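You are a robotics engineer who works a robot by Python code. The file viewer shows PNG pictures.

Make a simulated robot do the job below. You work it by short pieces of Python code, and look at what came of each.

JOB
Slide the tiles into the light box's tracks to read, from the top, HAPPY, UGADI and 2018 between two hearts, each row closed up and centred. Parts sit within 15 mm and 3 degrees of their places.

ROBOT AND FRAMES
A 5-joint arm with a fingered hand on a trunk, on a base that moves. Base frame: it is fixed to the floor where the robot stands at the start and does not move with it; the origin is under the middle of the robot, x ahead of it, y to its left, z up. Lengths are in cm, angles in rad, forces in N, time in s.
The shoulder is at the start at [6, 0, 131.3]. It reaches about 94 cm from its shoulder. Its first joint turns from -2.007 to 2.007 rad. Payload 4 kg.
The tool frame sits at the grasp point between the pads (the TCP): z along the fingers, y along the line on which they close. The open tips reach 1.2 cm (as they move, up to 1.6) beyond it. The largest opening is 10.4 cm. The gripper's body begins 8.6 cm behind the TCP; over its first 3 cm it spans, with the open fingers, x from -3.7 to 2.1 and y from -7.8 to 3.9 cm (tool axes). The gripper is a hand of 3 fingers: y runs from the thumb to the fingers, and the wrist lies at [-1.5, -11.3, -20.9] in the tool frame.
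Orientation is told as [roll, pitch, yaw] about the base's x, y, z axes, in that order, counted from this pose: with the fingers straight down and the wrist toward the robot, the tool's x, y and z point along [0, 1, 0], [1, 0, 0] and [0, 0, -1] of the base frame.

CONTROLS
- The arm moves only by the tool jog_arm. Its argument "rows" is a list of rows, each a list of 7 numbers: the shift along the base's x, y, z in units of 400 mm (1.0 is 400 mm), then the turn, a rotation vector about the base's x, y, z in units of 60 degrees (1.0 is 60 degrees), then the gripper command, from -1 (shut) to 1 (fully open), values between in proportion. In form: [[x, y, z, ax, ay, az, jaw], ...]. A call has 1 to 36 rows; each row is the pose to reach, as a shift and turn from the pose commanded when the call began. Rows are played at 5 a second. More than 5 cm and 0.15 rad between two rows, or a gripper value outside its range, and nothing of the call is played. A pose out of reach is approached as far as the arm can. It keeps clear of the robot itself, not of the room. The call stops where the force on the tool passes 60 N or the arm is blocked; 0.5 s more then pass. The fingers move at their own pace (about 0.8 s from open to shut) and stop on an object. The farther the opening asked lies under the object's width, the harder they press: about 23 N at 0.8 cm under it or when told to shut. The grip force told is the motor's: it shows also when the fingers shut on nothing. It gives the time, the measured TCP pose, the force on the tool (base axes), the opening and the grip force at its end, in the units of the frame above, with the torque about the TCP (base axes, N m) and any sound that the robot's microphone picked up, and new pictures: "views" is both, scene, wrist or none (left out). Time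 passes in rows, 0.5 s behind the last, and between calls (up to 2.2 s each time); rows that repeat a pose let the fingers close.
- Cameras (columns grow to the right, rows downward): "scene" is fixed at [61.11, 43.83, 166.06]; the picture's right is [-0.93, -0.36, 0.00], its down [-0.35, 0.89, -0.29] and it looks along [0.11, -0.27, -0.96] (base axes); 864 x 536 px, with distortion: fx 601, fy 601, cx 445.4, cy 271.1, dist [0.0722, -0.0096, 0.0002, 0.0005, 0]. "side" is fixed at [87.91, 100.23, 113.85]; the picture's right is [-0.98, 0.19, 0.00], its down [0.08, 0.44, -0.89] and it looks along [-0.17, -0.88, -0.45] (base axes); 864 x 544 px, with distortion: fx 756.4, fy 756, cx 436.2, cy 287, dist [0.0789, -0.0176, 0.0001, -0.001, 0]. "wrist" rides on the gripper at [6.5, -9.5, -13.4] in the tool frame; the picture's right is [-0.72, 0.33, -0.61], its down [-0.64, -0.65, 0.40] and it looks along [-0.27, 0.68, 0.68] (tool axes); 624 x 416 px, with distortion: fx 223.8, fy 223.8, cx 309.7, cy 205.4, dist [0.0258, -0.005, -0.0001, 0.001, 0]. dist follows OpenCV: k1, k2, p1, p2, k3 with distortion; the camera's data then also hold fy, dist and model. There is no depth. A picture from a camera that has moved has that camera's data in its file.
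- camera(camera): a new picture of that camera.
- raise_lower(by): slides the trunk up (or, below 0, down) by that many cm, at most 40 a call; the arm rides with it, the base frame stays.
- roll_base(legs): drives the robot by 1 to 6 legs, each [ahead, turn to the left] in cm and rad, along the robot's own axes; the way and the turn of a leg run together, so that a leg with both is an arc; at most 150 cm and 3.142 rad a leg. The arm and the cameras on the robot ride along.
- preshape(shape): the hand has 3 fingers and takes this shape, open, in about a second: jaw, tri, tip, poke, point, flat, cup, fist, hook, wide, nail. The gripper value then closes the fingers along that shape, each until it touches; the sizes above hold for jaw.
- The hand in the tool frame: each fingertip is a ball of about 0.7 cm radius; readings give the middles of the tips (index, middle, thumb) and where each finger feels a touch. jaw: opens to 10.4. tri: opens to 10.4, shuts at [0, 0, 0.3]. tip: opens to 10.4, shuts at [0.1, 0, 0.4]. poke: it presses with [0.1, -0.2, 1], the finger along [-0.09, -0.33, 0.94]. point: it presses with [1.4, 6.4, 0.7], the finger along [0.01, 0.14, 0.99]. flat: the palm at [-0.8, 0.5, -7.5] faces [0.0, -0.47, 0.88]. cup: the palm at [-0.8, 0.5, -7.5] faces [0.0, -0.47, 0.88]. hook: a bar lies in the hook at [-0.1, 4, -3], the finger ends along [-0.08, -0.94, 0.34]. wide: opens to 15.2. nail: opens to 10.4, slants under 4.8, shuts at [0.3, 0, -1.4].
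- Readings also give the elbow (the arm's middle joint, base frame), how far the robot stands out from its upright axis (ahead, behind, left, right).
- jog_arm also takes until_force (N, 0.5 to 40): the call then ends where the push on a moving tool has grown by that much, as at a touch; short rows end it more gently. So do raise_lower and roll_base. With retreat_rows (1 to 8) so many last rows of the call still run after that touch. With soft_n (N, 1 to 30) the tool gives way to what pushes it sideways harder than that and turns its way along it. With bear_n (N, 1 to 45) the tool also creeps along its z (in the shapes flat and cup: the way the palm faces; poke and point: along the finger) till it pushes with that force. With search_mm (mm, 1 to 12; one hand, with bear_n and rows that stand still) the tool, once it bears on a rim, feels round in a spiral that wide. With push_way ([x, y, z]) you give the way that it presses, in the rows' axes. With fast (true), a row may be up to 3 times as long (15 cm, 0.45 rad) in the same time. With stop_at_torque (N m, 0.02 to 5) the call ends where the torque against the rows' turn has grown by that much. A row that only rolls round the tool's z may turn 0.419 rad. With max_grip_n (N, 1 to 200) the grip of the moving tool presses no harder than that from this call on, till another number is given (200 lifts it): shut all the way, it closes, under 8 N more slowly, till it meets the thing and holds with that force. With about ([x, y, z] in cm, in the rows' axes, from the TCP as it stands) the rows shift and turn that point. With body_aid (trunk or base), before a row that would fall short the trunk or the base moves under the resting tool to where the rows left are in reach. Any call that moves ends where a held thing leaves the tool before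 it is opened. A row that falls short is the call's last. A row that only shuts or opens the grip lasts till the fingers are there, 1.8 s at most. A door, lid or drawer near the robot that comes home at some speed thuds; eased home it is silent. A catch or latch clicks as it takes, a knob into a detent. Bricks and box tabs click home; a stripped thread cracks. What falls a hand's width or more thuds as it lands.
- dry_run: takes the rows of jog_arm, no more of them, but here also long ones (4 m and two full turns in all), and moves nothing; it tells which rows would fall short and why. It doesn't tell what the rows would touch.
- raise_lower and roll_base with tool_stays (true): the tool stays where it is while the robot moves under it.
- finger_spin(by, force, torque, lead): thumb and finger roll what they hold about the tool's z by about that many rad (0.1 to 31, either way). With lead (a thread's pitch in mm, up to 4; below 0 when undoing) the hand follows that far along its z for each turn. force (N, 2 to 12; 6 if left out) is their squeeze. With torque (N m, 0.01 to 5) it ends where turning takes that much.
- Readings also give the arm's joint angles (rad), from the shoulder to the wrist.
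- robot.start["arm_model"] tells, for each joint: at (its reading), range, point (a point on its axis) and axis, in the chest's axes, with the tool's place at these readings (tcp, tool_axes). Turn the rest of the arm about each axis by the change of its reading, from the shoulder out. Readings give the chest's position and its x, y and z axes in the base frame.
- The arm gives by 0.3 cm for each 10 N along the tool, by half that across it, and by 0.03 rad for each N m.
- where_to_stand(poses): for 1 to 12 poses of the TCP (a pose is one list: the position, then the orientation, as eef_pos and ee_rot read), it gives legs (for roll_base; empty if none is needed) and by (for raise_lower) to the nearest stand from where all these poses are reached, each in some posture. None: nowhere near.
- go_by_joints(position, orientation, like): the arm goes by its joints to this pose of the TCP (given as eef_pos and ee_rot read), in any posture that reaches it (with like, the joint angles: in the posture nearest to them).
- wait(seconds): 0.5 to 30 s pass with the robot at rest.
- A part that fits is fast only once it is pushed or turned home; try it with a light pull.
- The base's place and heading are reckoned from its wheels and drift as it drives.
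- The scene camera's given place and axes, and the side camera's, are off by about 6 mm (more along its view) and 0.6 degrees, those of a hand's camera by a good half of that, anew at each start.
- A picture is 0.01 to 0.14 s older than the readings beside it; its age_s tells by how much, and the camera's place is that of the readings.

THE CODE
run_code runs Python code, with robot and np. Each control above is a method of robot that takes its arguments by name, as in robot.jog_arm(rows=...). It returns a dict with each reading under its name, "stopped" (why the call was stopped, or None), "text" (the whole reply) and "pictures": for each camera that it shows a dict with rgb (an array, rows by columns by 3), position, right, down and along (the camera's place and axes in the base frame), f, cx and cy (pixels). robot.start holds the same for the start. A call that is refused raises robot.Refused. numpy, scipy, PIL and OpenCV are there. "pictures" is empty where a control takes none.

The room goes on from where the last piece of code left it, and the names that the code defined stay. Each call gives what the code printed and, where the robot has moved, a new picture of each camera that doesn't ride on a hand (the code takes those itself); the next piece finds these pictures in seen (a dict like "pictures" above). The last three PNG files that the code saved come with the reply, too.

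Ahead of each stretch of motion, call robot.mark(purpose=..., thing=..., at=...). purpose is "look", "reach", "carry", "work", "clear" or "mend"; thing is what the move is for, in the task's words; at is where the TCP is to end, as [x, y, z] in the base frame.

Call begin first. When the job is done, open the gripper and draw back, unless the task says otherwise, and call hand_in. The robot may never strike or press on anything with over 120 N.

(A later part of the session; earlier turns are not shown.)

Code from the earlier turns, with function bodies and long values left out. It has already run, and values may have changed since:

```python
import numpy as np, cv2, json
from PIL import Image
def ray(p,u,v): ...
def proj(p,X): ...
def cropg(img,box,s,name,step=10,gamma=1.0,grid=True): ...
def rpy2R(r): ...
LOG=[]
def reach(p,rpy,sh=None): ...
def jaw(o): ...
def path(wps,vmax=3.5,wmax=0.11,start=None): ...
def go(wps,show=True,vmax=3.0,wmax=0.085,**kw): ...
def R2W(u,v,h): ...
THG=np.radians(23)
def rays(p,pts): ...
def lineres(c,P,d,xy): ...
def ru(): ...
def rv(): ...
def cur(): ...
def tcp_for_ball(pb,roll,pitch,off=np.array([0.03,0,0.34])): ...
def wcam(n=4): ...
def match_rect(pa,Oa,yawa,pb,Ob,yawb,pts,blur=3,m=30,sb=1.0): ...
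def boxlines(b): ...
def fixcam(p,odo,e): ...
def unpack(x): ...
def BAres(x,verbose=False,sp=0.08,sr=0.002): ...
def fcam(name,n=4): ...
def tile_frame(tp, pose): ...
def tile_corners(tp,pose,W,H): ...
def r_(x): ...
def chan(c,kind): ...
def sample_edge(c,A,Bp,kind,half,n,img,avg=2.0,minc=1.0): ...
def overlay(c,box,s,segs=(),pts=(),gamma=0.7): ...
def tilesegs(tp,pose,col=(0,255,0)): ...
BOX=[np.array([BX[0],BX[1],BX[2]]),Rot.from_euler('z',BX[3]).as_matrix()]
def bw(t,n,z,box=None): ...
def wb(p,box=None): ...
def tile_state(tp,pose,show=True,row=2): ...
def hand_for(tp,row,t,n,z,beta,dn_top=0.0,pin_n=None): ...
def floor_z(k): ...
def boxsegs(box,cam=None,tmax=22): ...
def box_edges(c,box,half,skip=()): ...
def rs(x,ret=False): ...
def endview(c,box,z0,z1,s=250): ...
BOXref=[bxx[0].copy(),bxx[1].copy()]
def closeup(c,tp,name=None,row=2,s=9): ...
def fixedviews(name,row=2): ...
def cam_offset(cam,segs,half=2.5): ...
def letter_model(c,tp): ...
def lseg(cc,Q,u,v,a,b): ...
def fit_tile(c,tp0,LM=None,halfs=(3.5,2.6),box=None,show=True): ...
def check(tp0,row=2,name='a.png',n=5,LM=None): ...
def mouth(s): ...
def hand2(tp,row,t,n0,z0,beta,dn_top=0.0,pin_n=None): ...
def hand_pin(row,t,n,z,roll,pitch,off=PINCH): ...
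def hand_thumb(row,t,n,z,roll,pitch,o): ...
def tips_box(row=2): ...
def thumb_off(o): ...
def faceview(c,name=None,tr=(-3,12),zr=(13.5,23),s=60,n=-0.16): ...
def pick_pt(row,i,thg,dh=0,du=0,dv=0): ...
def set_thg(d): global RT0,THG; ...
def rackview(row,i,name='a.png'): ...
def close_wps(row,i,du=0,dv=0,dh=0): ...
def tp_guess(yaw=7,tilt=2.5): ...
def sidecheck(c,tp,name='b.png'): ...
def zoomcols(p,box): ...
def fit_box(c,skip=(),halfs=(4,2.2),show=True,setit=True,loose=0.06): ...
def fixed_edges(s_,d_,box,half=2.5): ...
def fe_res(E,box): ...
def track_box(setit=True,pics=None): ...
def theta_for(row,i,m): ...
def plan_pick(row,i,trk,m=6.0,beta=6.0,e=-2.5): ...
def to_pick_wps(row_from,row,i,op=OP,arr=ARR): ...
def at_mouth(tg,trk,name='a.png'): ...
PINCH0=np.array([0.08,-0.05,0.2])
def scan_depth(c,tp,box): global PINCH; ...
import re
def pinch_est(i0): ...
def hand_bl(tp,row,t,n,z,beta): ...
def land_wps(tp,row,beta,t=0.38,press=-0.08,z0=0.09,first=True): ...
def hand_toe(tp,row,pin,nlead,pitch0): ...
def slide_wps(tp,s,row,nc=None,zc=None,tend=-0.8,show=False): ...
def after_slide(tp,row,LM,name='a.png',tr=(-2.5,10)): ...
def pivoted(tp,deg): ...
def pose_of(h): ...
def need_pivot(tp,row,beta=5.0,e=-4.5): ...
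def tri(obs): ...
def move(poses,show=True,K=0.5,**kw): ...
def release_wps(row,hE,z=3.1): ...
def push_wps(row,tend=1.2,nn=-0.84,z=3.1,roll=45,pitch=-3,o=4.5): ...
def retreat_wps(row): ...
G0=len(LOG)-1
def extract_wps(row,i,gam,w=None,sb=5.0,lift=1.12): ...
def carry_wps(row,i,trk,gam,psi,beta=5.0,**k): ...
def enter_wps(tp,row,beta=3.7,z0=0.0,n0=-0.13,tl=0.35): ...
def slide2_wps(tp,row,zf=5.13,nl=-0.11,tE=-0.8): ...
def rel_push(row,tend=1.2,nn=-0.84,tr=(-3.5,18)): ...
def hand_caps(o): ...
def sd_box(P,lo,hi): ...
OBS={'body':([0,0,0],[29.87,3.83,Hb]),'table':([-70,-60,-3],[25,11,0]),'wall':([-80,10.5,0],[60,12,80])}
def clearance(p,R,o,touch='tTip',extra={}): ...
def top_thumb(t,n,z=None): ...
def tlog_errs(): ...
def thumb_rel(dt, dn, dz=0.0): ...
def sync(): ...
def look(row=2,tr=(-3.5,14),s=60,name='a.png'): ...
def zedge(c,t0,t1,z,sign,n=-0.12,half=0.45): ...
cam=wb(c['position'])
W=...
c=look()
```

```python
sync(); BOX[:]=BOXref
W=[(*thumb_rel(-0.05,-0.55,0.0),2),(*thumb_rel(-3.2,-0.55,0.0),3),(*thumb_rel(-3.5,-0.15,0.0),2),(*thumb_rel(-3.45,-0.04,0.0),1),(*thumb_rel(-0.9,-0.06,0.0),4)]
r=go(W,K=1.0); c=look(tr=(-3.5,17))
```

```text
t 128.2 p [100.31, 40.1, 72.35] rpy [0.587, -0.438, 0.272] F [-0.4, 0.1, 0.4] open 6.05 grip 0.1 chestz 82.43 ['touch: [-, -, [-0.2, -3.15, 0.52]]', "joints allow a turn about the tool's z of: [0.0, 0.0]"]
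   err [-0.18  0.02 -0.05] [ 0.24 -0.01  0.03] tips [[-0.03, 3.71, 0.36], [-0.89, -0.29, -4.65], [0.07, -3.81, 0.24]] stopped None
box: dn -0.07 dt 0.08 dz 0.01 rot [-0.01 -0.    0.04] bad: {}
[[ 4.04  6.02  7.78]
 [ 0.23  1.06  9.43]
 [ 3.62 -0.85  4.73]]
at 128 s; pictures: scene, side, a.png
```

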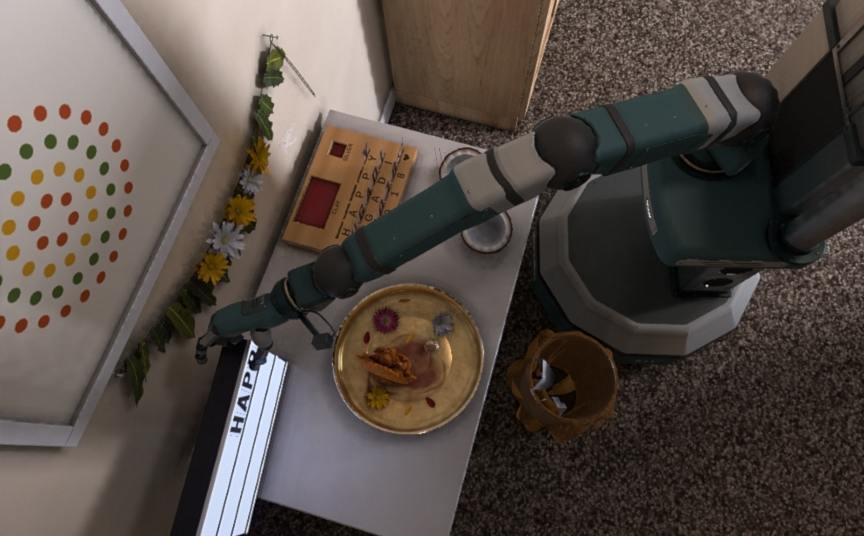

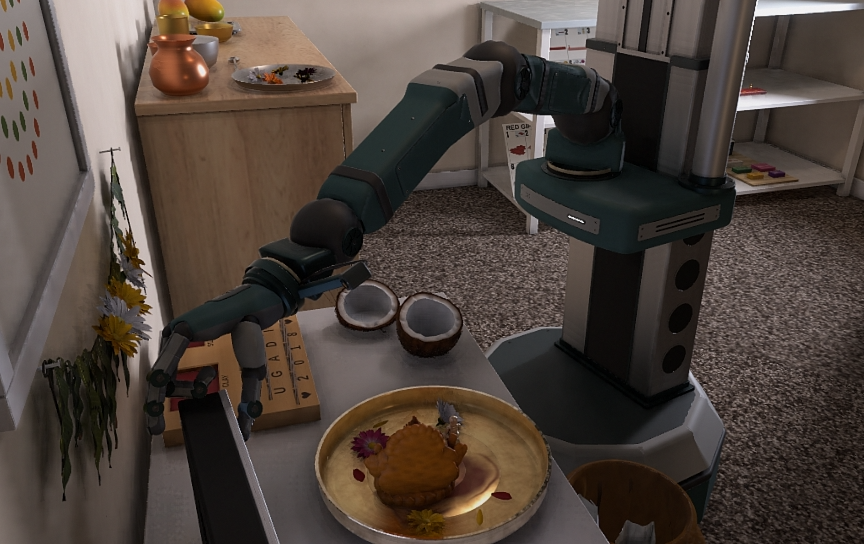

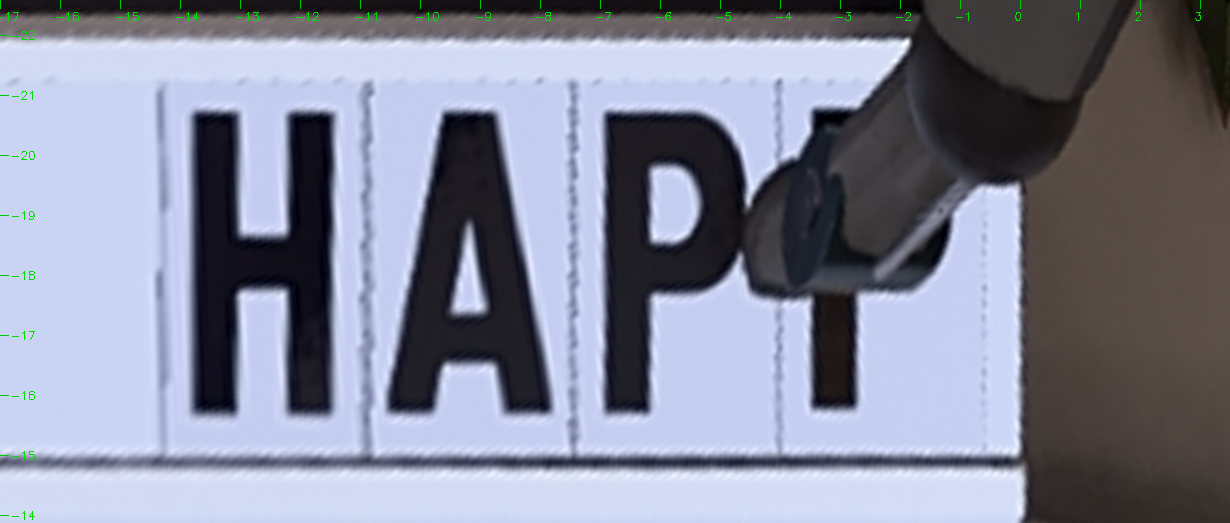

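```python
def depths(c,items,row=2):
    z0=floor_z(row)-floor_z(2)
    print({nm:(round(zedge(c,*tt,20.72+z0,1)-z0,3),round(zedge(c,*tb,15.72+z0,-1)-z0,3)) for nm,tt,tb in items})
depths(c,[('H',(11.6,12.0),(11.6,12.0)),('A',(8.9,9.4),(8.0,8.4)),('P1',(5.9,6.7),(6.35,6.75)),('P2',(3.15,3.3),(2.9,3.3))])
sync()
W=[(*thumb_rel(0.15,0.06,0.0),1),(*thumb_rel(0.85,0.10,0.0),2)]
r=go(W,K=1.0); c=look(tr=(-3.5,17))
```

```text
{'H': (np.float64(20.714), np.float64(15.674)), 'A': (np.float64(20.729), np.float64(15.703)), 'P1': (np.float64(20.718), np.float64(15.71)), 'P2': (np.float64(20.799), np.float64(15.773))}
t 129.3 p [100.39, 40.89, 72.42] rpy [0.586, -0.438, 0.281] F [-1.2, 0.8, 0.5] open 6.51 grip 0.1 chestz 82.43 ['touch: [-, -, [-0.19, -3.16, 0.63]]', "joints allow a turn about the tool's z of: [0.0, 0.0]"]
   err [ 0.12 -0.07  0.12] [-0.09 -0.03  0.03] tips [[-0.03, 3.71, 0.36], [-0.89, -0.29, -4.65], [0.02, -3.71, 0.42]] stopped None
box: dn 0.13 dt 0.02 dz 0.05 rot [0.   0.11 0.06] bad: {}
[[ 4.9   6.    7.87]
 [ 1.06  1.06  9.52]
 [ 4.5  -0.69  4.69]]
at 129 s; pictures: scene, side, a.png
```

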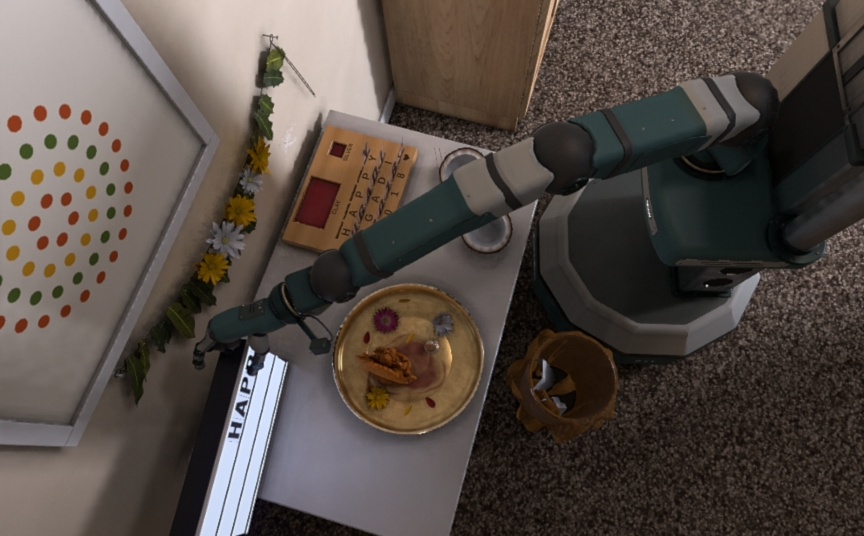

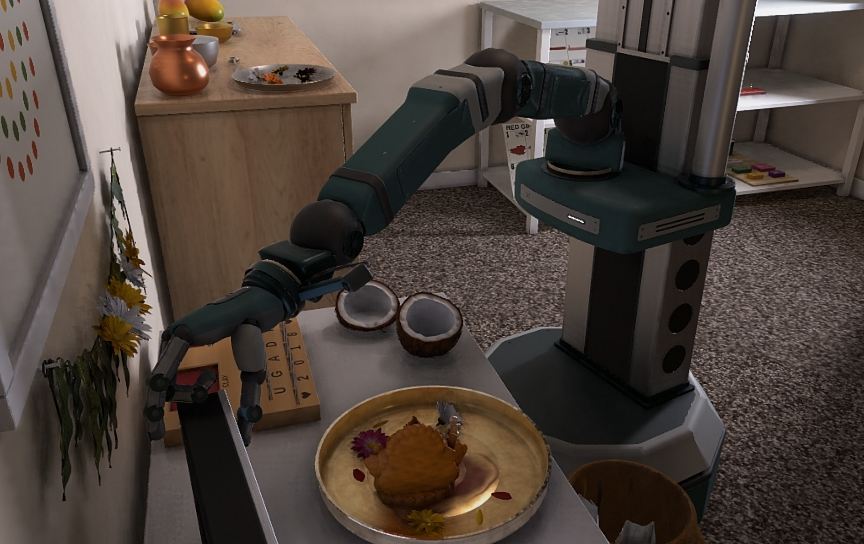

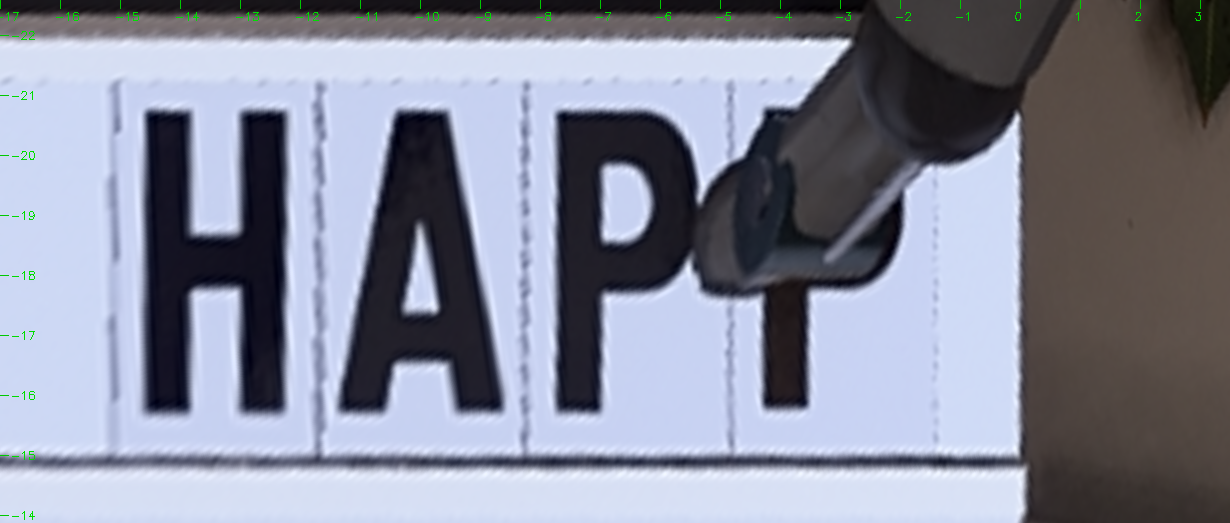

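```python
s_=fcam('scene',4); d_=fcam('side',4); BOX[:]=BOXref
b=cropg(s_['rgb'],(320,275,500,445),4,None,20,gamma=0.6); e=cropg(d_['rgb'],(300,374,560,544),4,None,20,gamma=0.6)
Image.fromarray(np.hstack([b,e])).save('b.png')
def onz(cam,u,v,z):
    o,d=ray(cam,u,v); return o+d*(z-o[2])/d[2]
for uv in [(333,358),(484,358),(408,284),(408,434)]: print(wb(onz(s_,*uv,55.0)))
print([wb(R2W(u,v,0)) for u,v in [(-13,0),(13,0),(-13,10),(13,10)]])
```

```text
[-1.51 -9.77  4.07]
[ -5.57 -37.41   4.07]
[-17.59 -21.11   4.07]
[  9.8  -25.74   4.07]
[array([-21.71, -12.99,   2.67]), array([-47.47, -16.49,   2.67]), array([-23.05,  -3.08,   2.67]), array([-48.82,  -6.58,   2.67])]
at 129 s; pictures: b.png
```

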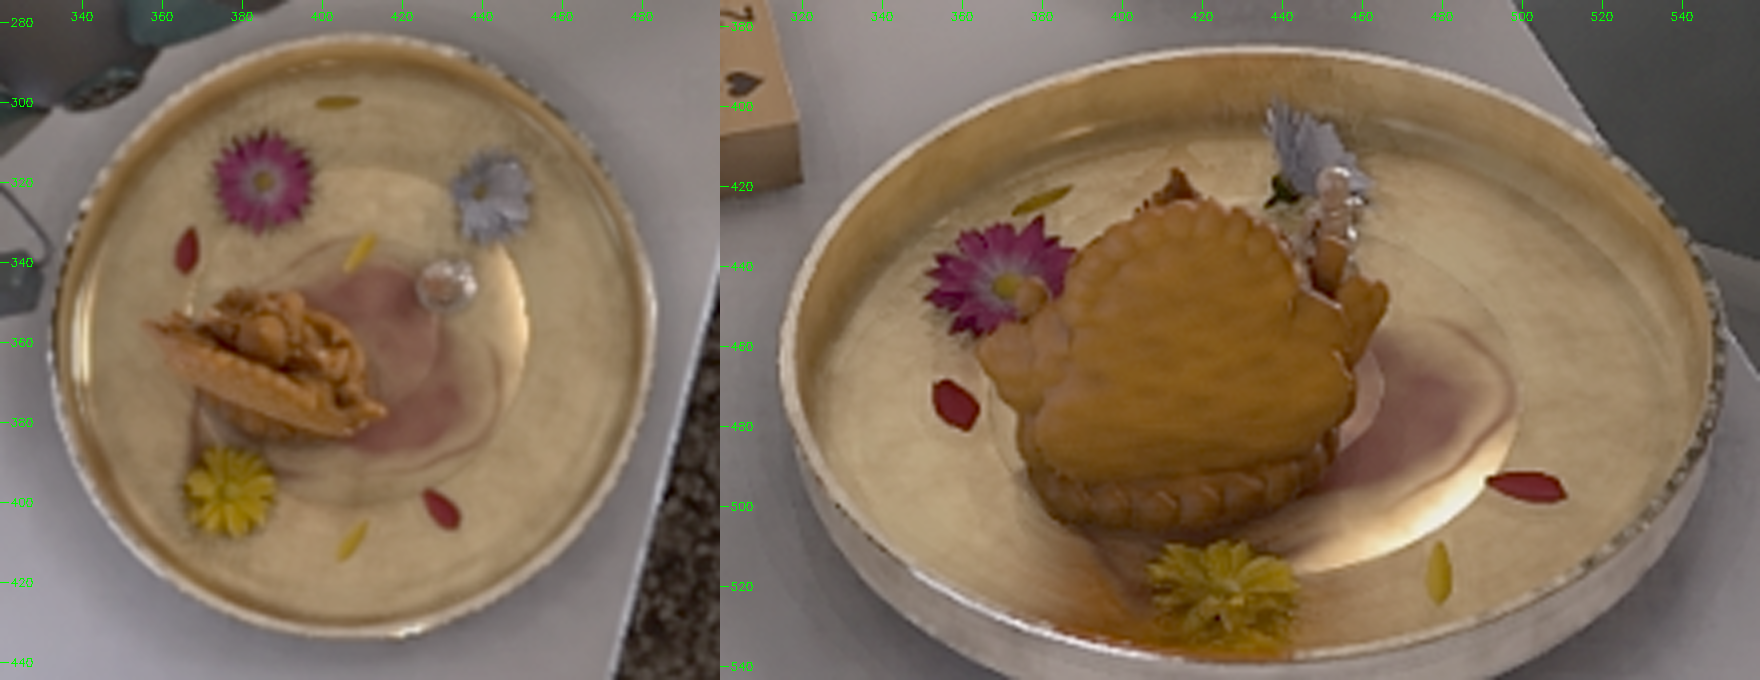

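```python
for nm,obs in [('left hand',[(s_,(356,355)),(d_,(364,459))]),('right hand',[(s_,(416,377)),(d_,(467,447))]),('halo',[(s_,(381,371)),(d_,(417,424))]),('crown',[(s_,(384,358)),(d_,(414,417))]),('bell',[(s_,(429,347)),(d_,(453,418))])]:
    X,e=tri(obs); print(nm,wb(X),e)
OBS.update(flowers=([-45,5.3,20.3],[-6.8,11,30]),plate=([-17.8,-37.6,0],[10,-9.4,4.2]),idol=([-5.5,-26,0],[1.5,-14.2,11.6]),bell=([-10,-29,0],[-5,-24,8.5]))
def check_path(W,show=False,touch='tTip',skip=(),vmax=3.0,wmax=0.085):
    worst={}
    for i,(p,q,g) in enumerate(path(W,vmax,wmax)):
        cl=[x for x in clearance(p,rpy2R(q),max(0,(g+1)*5.2),touch) if x[0] not in skip]
        if show: print(i,np.round(wb(p),1),np.round(np.degrees(q)),'reach %.1f'%reach(p,q),cl[:3])
        for k,v in cl:
            if v<worst.get(k,(9,0))[0]: worst[k]=(v,i)
    print('least clearances',sorted(worst.items(),key=lambda kv:kv[1])[:5])
PINCH=PINCH0.copy()
gam,psi=plan_pick(0,4,2,m=6,beta=5,e=-6)
def to_pick_wps(row_from,row,i,op=1.05,arr=np.array([-0.05,-0.08,0])):
    z=max(floor_z(row_from)+4.5,12.5) if row_from<2 else 17.0
    pk=lambda dh:pick_pt(row,i,THG,dh)-arr
    return [(bw(-8,-1.6,z),np.radians(34),np.radians(-5),jaw(2.2),3),(pk(3.2)+[0,1.5,1.2],THG,0,jaw(op),None),(pk(2.2),THG,0,jaw(op),2),(pk(0),THG,0,jaw(op),3)]
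sync()
W=[(*thumb_rel(-0.1,-0.55,0.0),2),(*hand_thumb(2,-1.2,-1.8,4.6,33,-20,5.6),3)]+to_pick_wps(2,0,4)
check_path(W,True)
```

```text
left hand [ -2.25 -14.32   7.29] [array([-0.6, -0.5]), array([1.1, 0.2])]
right hand [  0.13 -25.8    6.93] [array([0.3, 0.3]), array([-0.7, -0.2])]
halo [  0.48 -19.82  12.21] [array([-1.2, -1. ]), array([2.3, 0.4])]
crown [ -1.72 -20.09  11.65] [array([0., 0.]), array([-0.1, -0.1])]
bell [ -5.72 -27.04   6.63] [array([-0.6, -0.6]), array([1.2, 0.2])]
theta 8.8 gamma 24.0
0 [ 4.5  2.4 21.5] [ 34. -25.  16.] reach 67.0 [(('mTip', 'body'), 0.56), (('mMid', 'body'), 0.56), (('tTip', 'body'), 1.09)]
1 [ 4.4  2.1 21.5] [ 34. -25.  16.] reach 66.7 [(('mTip', 'body'), 0.56), (('mMid', 'body'), 0.56), (('iTip', 'body'), 1.29)]
2 [ 3.3  2.  21.4] [ 33. -24.  15.] reach 66.1 [(('mTip', 'body'), 0.5), (('mMid', 'body'), 0.5), (('iTip', 'body'), 1.17)]
3 [ 1.   1.9 21.2] [ 33. -22.  14.] reach 65.1 [(('iTip', 'body'), 0.88), (('mTip', 'body'), 1.17), (('mMid', 'body'), 1.17)]
4 [-1.4  1.5 20.9] [ 33. -20.  12.] reach 63.9 [(('iTip', 'body'), 0.87), (('mProx', 'flowers'), 1.61), (('iMid', 'body'), 1.74)]
5 [-3.5  0.6 19.9] [ 33. -15.  10.] reach 62.9 [(('iProx', 'flowers'), 1.17), (('iMid', 'flowers'), 1.19), (('mMid', 'flowers'), 1.31)]
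6 [-5.6 -0.7 18.3] [34. -9.  6.] reach 61.8 [(('iMid', 'flowers'), 1.75), (('iProx', 'flowers'), 1.75), (('iTip', 'flowers'), 2.22)]
7 [-8.  -1.6 17. ] [34. -5.  3.] reach 60.5 [(('iMid', 'flowers'), 2.83), (('iProx', 'flowers'), 2.83), (('mMid', 'flowers'), 3.43)]
8 [-10.6  -2.1  16.3] [34. -4.  2.] reach 59.1 [(('iMid', 'flowers'), 3.48), (('iProx', 'flowers'), 3.48), (('mProx', 'flowers'), 4.16)]
9 [-13.6  -2.7  15.7] [32. -3.  0.] reach 57.7 [(('iMid', 'flowers'), 4.18), (('iProx', 'flowers'), 4.18), (('mProx', 'flowers'), 4.84)]
10 [-16.7  -3.2  15.2] [31. -3. -1.] reach 56.4 [(('iProx', 'flowers'), 4.86), (('iMid', 'flowers'), 4.87), (('mProx', 'flowers'), 5.48)]
11 [-20.   -3.8  14.7] [28. -2. -1.] reach 55.3 [(('iProx', 'flowers'), 5.48), (('iMid', 'flowers'), 5.53), (('mProx', 'flowers'), 6.06)]
12 [-23.3  -4.3  14.4] [26. -2. -2.] reach 54.3 [(('iProx', 'flowers'), 6.04), (('iMid', 'flowers'), 6.15), (('mProx', 'flowers'), 6.59)]
13 [-26.7  -4.8  14. ] [23. -1. -2.] reach 53.5 [(('iProx', 'flowers'), 6.54), (('iMid', 'flowers'), 6.73), (('mProx', 'flowers'), 7.06)]
14 [-29.9  -5.3  13.7] [20. -1. -1.] reach 52.9 [(('iProx', 'flowers'), 7.0), (('iMid', 'flowers'), 7.28), (('mProx', 'flowers'), 7.48)]
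15 [-33.   -5.8  13.3] [17. -1. -1.] reach 52.4 [(('iProx', 'flowers'), 7.42), (('iMid', 'flowers'), 7.81), (('palm', 'flowers'), 7.84)]
16 [-35.9  -6.3  13. ] [15. -0. -1.] reach 52.0 [(('iProx', 'flowers'), 7.8), (('palm', 'flowers'), 8.15), (('mProx', 'flowers'), 8.21)]
17 [-38.5  -6.7  12.5] [12. -0. -0.] reach 51.7 [(('iProx', 'flowers'), 8.16), (('palm', 'flowers'), 8.44), (('mProx', 'flowers'), 8.53)]
18 [-40.8  -7.   12.1] [10. -0.  0.] reach 51.4 [(('iProx', 'flowers'), 8.48), (('palm', 'flowers'), 8.72), (('mProx', 'flowers'), 8.84)]
19 [-42.6  -7.3  11.5] [ 9. -0.  0.] reach 51.2 [(('iProx', 'flowers'), 8.79), (('palm', 'flowers'), 8.98), (('iTip', 'body'), 9.0)]
20 [-43.9  -7.6  10.8] [ 9.  0. -0.] reach 51.0 [(('iTip', 'body'), 9.0), (('iTip', 'table'), 9.0), (('iTip', 'wall'), 9.0)]
21 [-44.9  -7.8   9.7] [ 9.  0. -1.] reach 50.7 [(('iTip', 'table'), 8.7), (('tTip', 'table'), 8.75), (('iTip', 'body'), 9.0)]
22 [-45.3  -7.9   8.6] [ 9.  0. -2.] reach 50.7 [(('iTip', 'table'), 7.56), (('tTip', 'table'), 7.61), (('iMid', 'table'), 8.77)]
23 [-45.3  -7.9   7.6] [ 9.  0. -2.] reach 50.7 [(('iTip', 'table'), 6.59), (('tTip', 'table'), 6.65), (('iMid', 'table'), 7.8)]
24 [-45.3  -7.9   6.8] [ 9.  0. -2.] reach 50.8 [(('iTip', 'table'), 5.73), (('tTip', 'table'), 5.78), (('iMid', 'table'), 6.94)]
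25 [-45.3  -7.9   6.4] [ 9.  0. -2.] reach 50.8 [(('iTip', 'table'), 5.36), (('tTip', 'table'), 5.41), (('iMid', 'table'), 6.57)]
least clearances [(('mTip', 'body'), (0.5, 2)), (('mMid', 'body'), (0.5, 2)), (('iTip', 'body'), (0.87, 4)), (('tTip', 'body'), (1.09, 0)), (('tTip', 'rail3'), (1.1, 0))]
at 129 s; pictures: none, as the robot has not moved
```

```python
OBS['idol']=([-5.5,-26,0],[1.8,-14.0,12.4])
robot.mark(purpose='reach',thing='tile Y',at=list(map(float,W[-1][0])))
r=go(W,K=0.8); c=rackview(0,4); track_box(True);
```

```text
t 135.1 p [100.55, -10.17, 57.29] rpy [0.153, -0.005, -0.03] F [-0.6, -1.1, 0.2] open 1.32 grip 0.1 chestz 82.43 ["joints allow a turn about the tool's z of: [0.0, 0.0]"]
   err [ 0.11 -0.07 -0.06] [-0.06 -0.35  0.13] tips [[0.07, 1.15, 0.41], [-0.86, -0.5, -4.66], [-0.02, -1.38, 0.27]] stopped None
pinch in rack [9.7  8.3  3.49] slot ('Y', 8.62, 8.13) misalign 5.9
box moved: n 0.012 t 1.783 yaw -0.62 {}
at 135 s; pictures: scene, side, a.png
```

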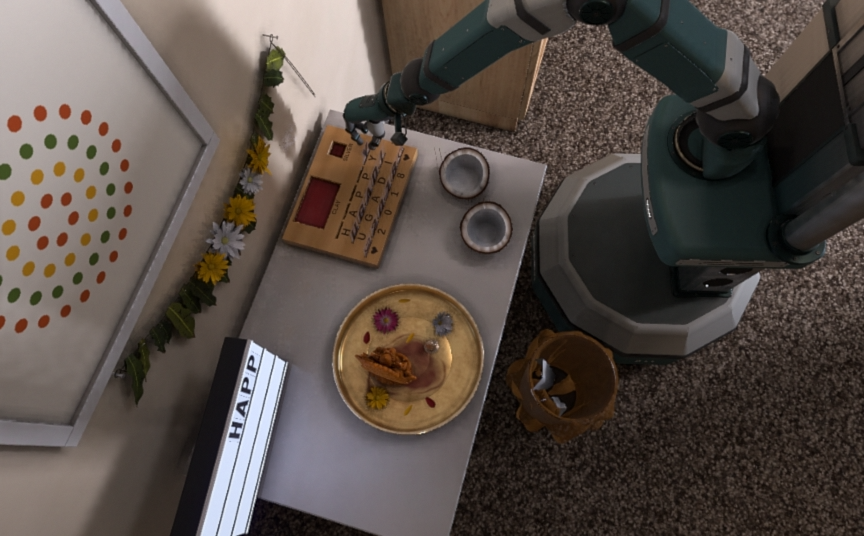

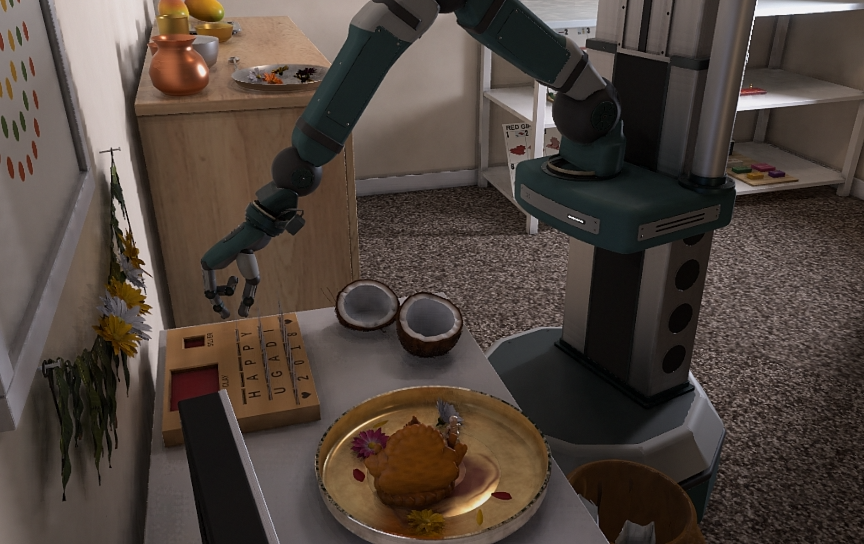

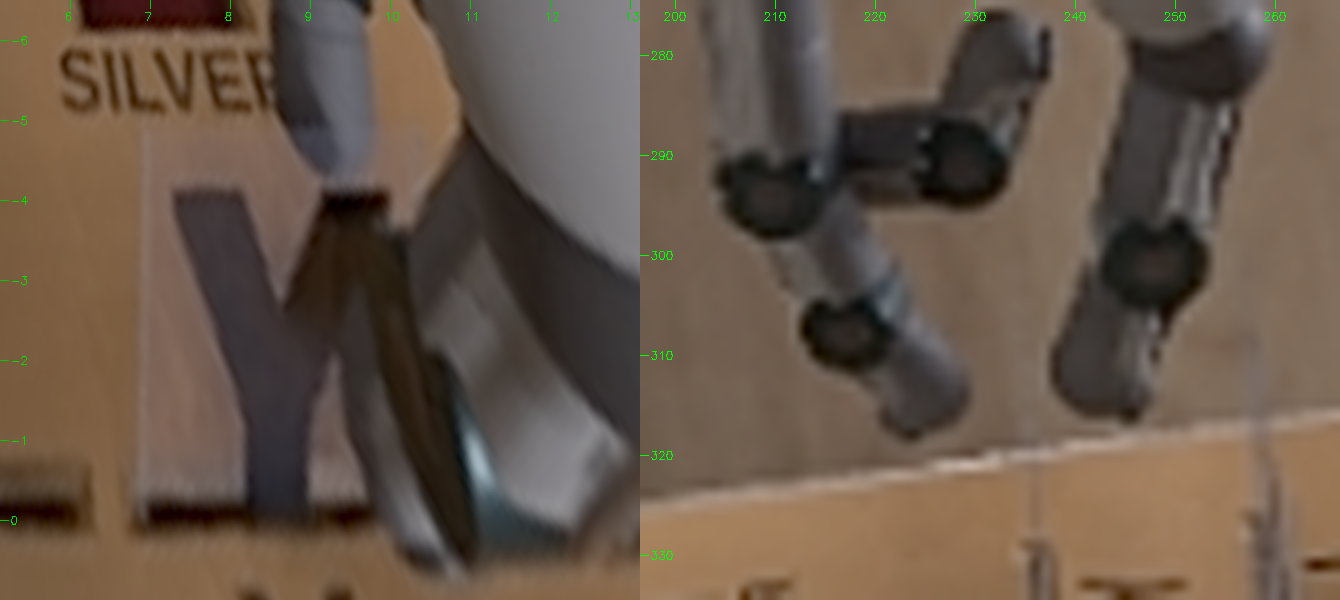

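```python
def grasp_carry(row,i,trk,gam,psi,du=0,dv=-0.03,dh=0,name='',**k):
    global G0,PINCH
    r=go(close_wps(row,i,du,dv,dh),K=0.8); G0=len(LOG)-1
    c=rackview(row,i,'b.png'); PINCH=pinch_est(G0); print('PINCH',PINCH)
    m=re.search(r'touch: (.*)',r['text']); assert m and m.group(1).count('[')==3,'no pinch'
    W,tg=carry_wps(row,i,trk,gam,psi,**k); check_path(W)
    robot.mark(purpose='carry',thing=name,at=list(map(float,W[-1][0])))
    r=go(W,K=0.8); PINCH=pinch_est(G0); print('PINCH',PINCH)
    c=wcam(6); fit_box(c); tp=fit_tile(c,tg,halfs=(6,4.5,3.5,2.6)); s=tile_state(tp,c['pose'],row=trk); closeup(c,tp,'a.png',trk)
    for b in (3.5,5):
        h=hand2(tp,trk,0.4,-0.1,0.1,b,0.02); s=tile_state(tp,pose_of(h),False,trk); print('beta',b,'toe-out %.1f'%s['e'],np.degrees(h[1:]))
    return c,tp,tg
c,tp,tg=grasp_carry(0,4,2,gam,psi,name='tile Y',sb=6.0)
```

```text
t 137.0 p [100.2, -10.04, 57.24] rpy [0.153, -0.005, -0.03] F [-0.3, 0.3, 0.1] open 0.0 grip 2.9 chestz 82.43 ['mean force: [0.2, 0.15, 0.27]', 'touch: [[0.13, 0.02, 0.43], -, [0.0, -0.11, 0.28]]', "joints allow a turn about the tool's z of: [0.0, 0.0]"]
   err [-0.12  0.09 -0.1 ] [-0.07 -0.3   0.21] tips [[0.23, 0.53, 0.4], [-0.9, -0.27, -5.4], [0.0, -0.78, 0.24]] stopped None
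pinch in rack [9.59 7.99 3.45] slot ('Y', 8.62, 8.13) misalign 5.9
PINCH [ 0.1  -0.06  0.34]
extract: w 2.58 sideways -2.38
least clearances [(('iProx', 'flowers'), (2.62, 24)), (('iMid', 'flowers'), (2.62, 24)), (('mProx', 'flowers'), (2.66, 24)), (('mMid', 'flowers'), (2.66, 24)), (('palm', 'flowers'), (3.34, 24))]
t 142.4 p [98.97, 31.65, 71.47] rpy [0.66, 0.009, 0.007] F [-0.2, 0.2, -0.3] open 0.0 grip 2.8 chestz 82.43 ['touch: [[0.17, -0.04, 0.38], -, [0.13, -0.12, 0.36]]', "joints allow a turn about the tool's z of: [0.0, 0.0]"]
   err [0.17 0.11 0.35] [-0.13  0.45 -0.08] tips [[0.23, 0.53, 0.4], [-0.9, -0.38, -5.3], [0.0, -0.78, 0.24]] stopped None
PINCH [ 0.12 -0.07  0.35]
box: dn 0.07 dt -0.05 dz 0.06 rot [ 0.05 -0.06  0.05] bad: {}
tile: in-plane -24.7 tilt 0.8 yaw 8.4 | pinch 0.72 from right, 1.69 from top | mad 0.08 out 0 n [9, 5, 8, 8] 0
  BL [-0.85 -0.33  0.67] TL [-1.29 -0.69  7.26] pinch [-3.83 -0.77  5.4 ] beta 3.8 toe-out -3.8
beta 3.5 toe-out -4.5 [36.96  3.4 ]
beta 5 toe-out -5.7 [38.46  3.6 ]
at 142 s; pictures: scene, side, b.png, a.png
```

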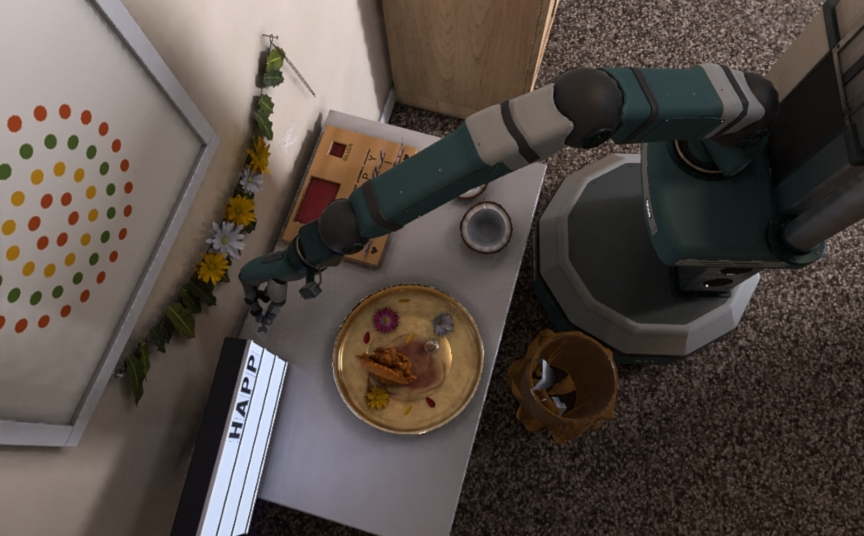

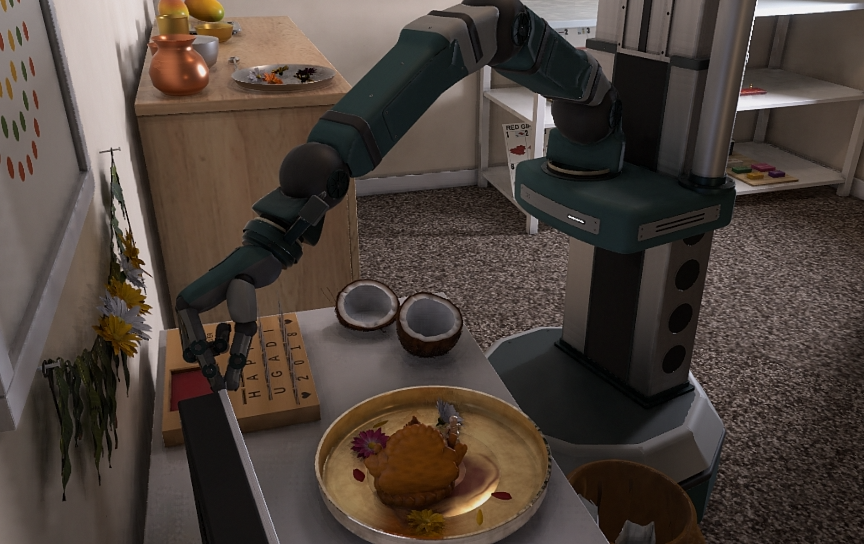

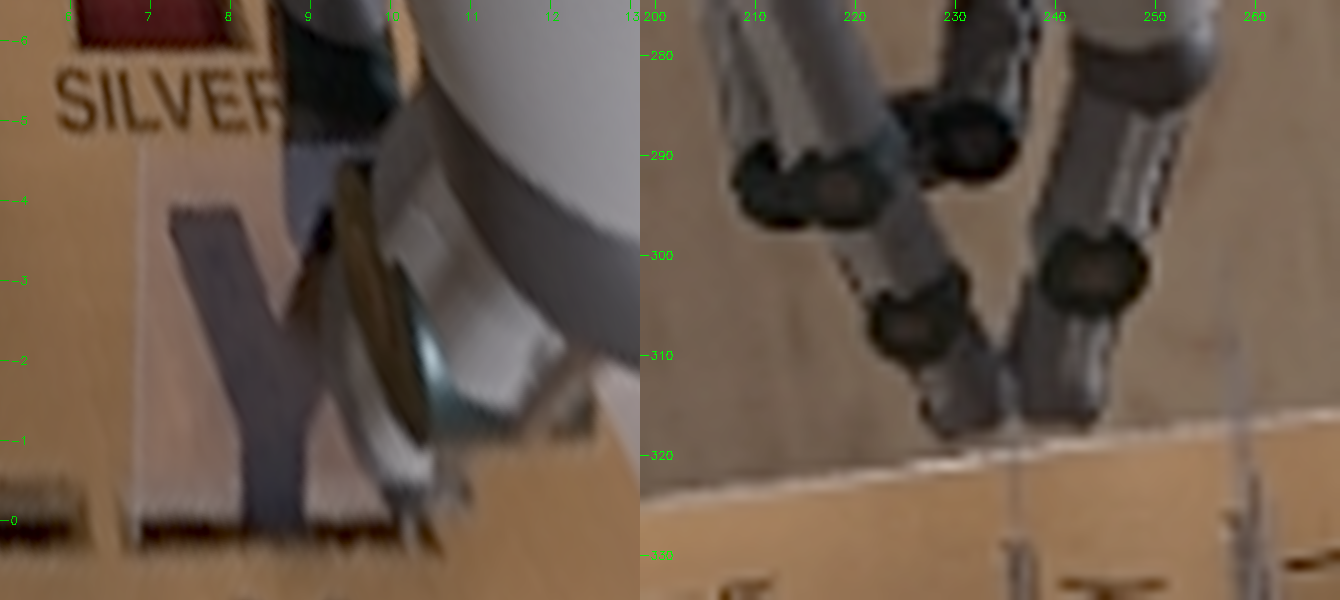

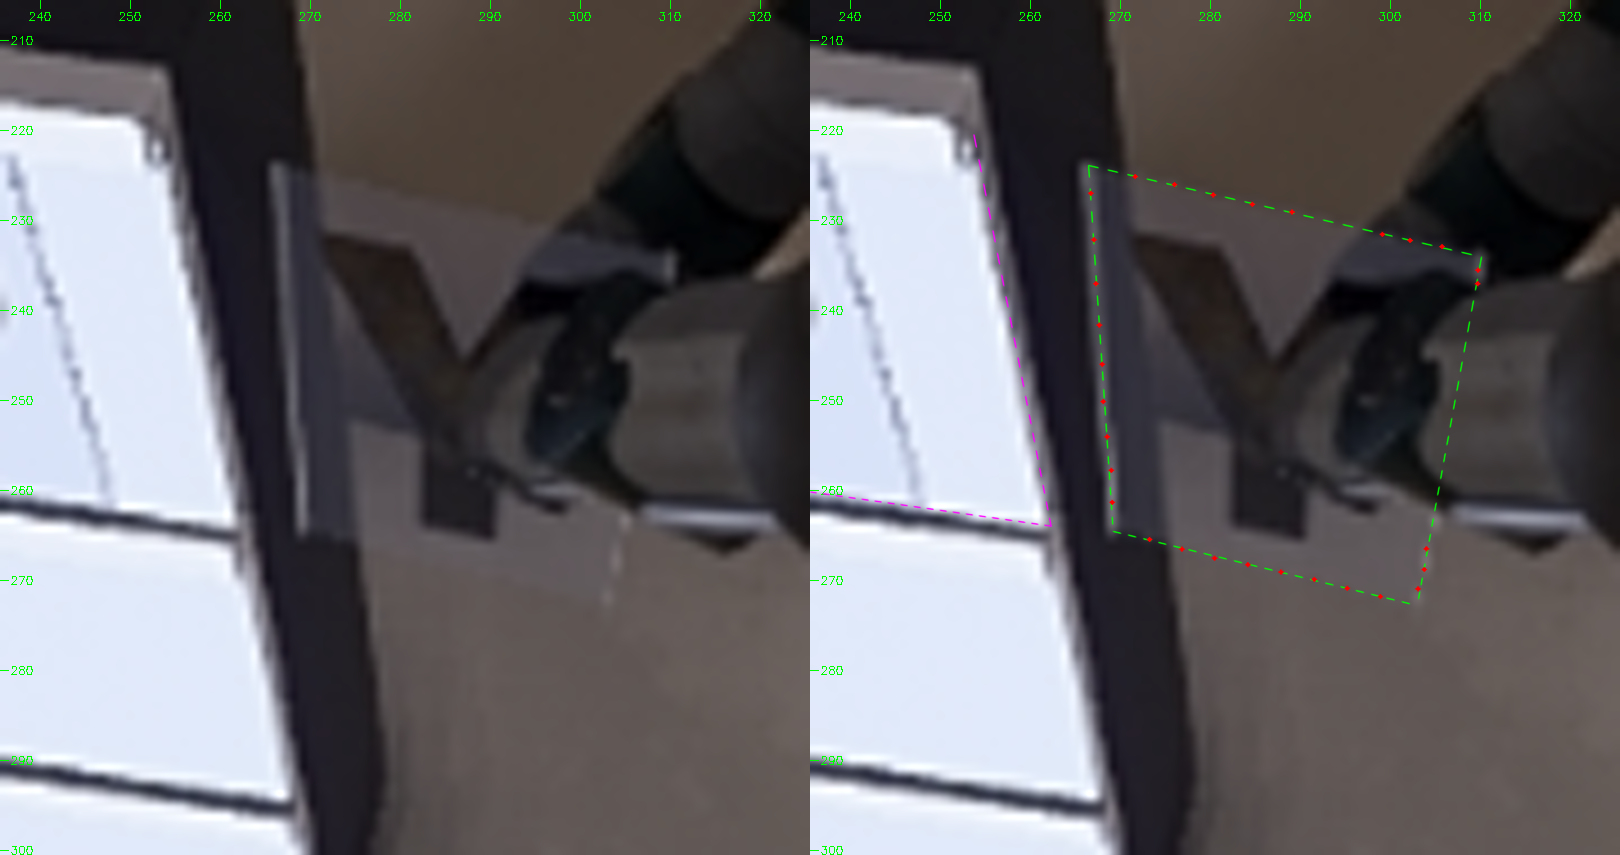

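```python
LM=letter_model(c,tp); print(len(LM),'cam',wb(c['position']))
IT=[('H',(12.4,12.8),(12.4,12.8)),('A',(9.7,10.2),(8.8,9.2)),('P1',(6.7,7.5),(7.15,7.55)),('P2',(3.3,4.1),(3.7,4.1))]
depths(c,IT)
W=land_wps(tp,2,4.3,t=0.30,press=-0.1,z0=0.07)
r=go(W,until_force=4,K=0.8)
c,tp1,s=check(tp,2,'a.png',LM=LM); print(mouth(s)); depths(c,IT); faceview(c,'b.png',tr=(-3,16),zr=(13.9,22.6),s=60,n=-0.12)
```

```text
22 cam [ -5.4  -11.23  35.2 ]
{'H': (np.float64(20.734), np.float64(15.761)), 'A': (np.float64(20.739), np.float64(15.748)), 'P1': (np.float64(20.746), np.float64(15.749)), 'P2': (np.float64(20.646), np.float64(15.774))}
t 144.1 p [99.14, 32.81, 70.79] rpy [0.654, 0.066, -0.012] F [-0.2, 0.4, -0.2] open 0.0 grip 3.0 chestz 82.43 ['touch: [[0.11, 0.04, 0.44], -, [0.06, -0.11, 0.41]]', "joints allow a turn about the tool's z of: [0.0, 0.0]"]
   err [-0.01 -0.06 -0.09] [-0.23  0.25  0.08] tips [[0.23, 0.53, 0.4], [-0.9, -0.38, -5.3], [0.0, -0.78, 0.24]] stopped None
box: dn -0.02 dt -0.04 dz -0.00 rot [ 0.01 -0.02  0.04] bad: {}
tile: in-plane -24.1 tilt 1.6 yaw 9.6 | pinch 0.71 from right, 1.69 from top | mad 0.06 out 0 n [0, 5, 8, 6] 21
  BL [ 0.33 -0.12  0.09] TL [-0.22 -0.09  6.69] pinch [-2.73 -0.27  4.78] beta 4.8 toe-out -3.7
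(array([ 0.  , -0.14,  0.07]), array([ 0.  , -0.08,  6.71]))
{'H': (np.float64(20.744), np.float64(15.759)), 'A': (np.float64(20.751), np.float64(15.782)), 'P1': (np.float64(20.756), np.float64(15.748)), 'P2': (np.float64(20.649), np.float64(15.777))}
at 144 s; pictures: scene, side, a.png, b.png
```

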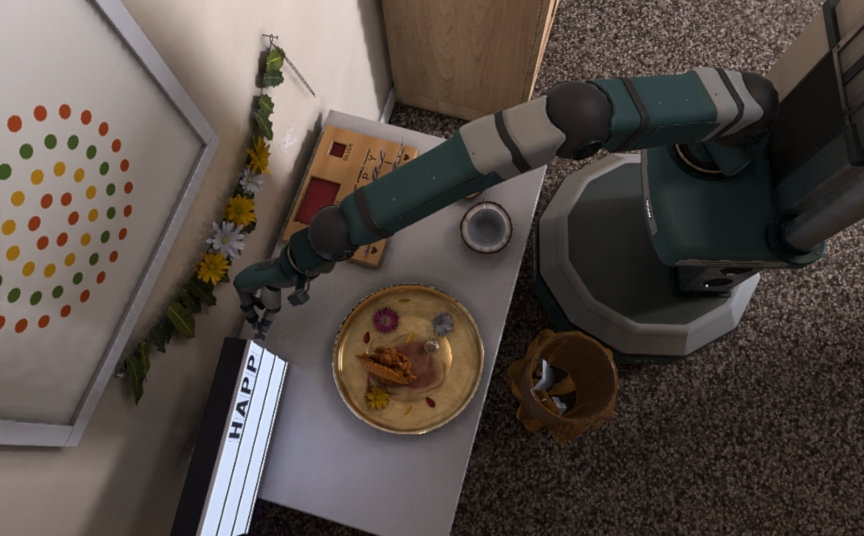

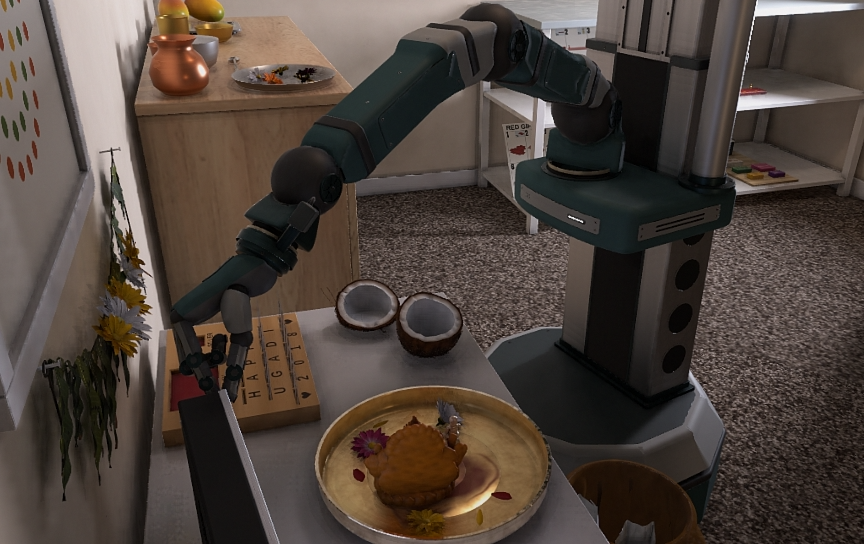

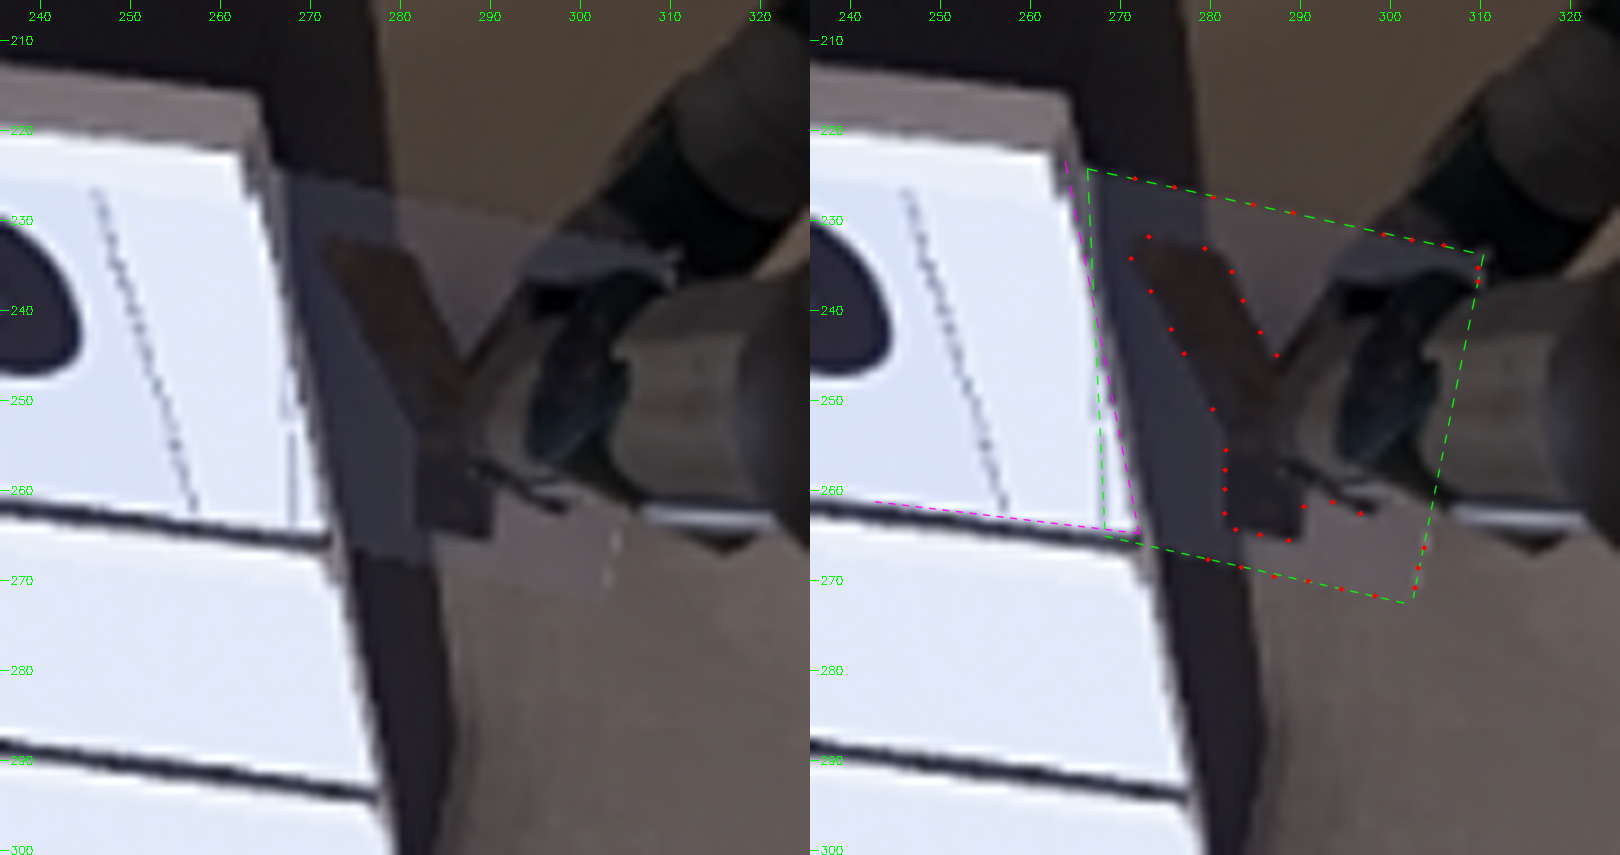

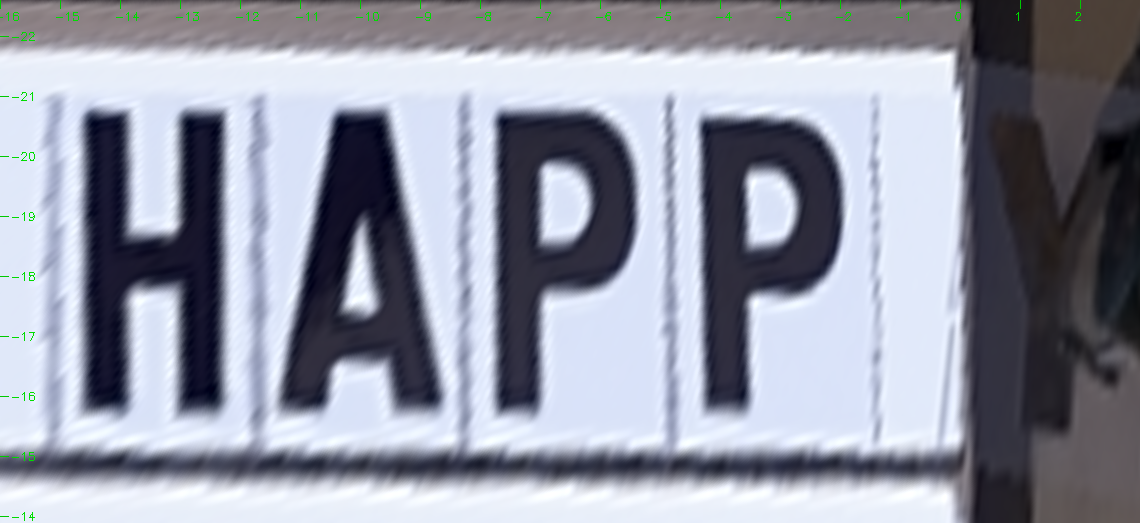

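```python
tm=(tp+tp1)/2
W=enter_wps(tm,2,beta=3.3,z0=0.03,n0=-0.12)
r=go(W,until_force=4,K=0.8)
c,tp2,s=check(tp1,2,'a.png',LM=LM); print(mouth(s)); faceview(c,'b.png',tr=(-4,6),zr=(13.9,22.6),s=90,n=-0.12)
```

```text
t 145.3 p [98.96, 33.55, 70.73] rpy [0.639, 0.059, 0.009] F [0.0, -1.5, 2.9] open 0.0 grip 2.7 chestz 82.43 ['touch: [[0.14, 0.0, 0.45], -, [0.05, -0.06, 0.43]]', "joints allow a turn about the tool's z of: [0.0, 0.0]"]
   err [-0.12  0.14 -0.09] [ 0.23  0.06 -0.02] tips [[0.23, 0.53, 0.4], [-0.9, -0.38, -5.3], [0.0, -0.78, 0.24]] stopped None
box: dn 0.07 dt 0.03 dz 0.01 rot [ 0.02 -0.11  0.02] bad: {}
tile: in-plane -23.3 tilt -0.0 yaw 7.3 | pinch 0.73 from right, 1.75 from top | mad 0.10 out 1 n [0, 5, 6, 5] 16
  BL [ 0.91 -0.11  0.11] TL [ 0.37 -0.16  6.71] pinch [-2.12 -0.39  4.75] beta 4.6 toe-out -5.2
(array([ 0.  , -0.2 ,  0.04]), array([ 0.  , -0.19,  6.68]))
at 145 s; pictures: scene, side, a.png, b.png
```

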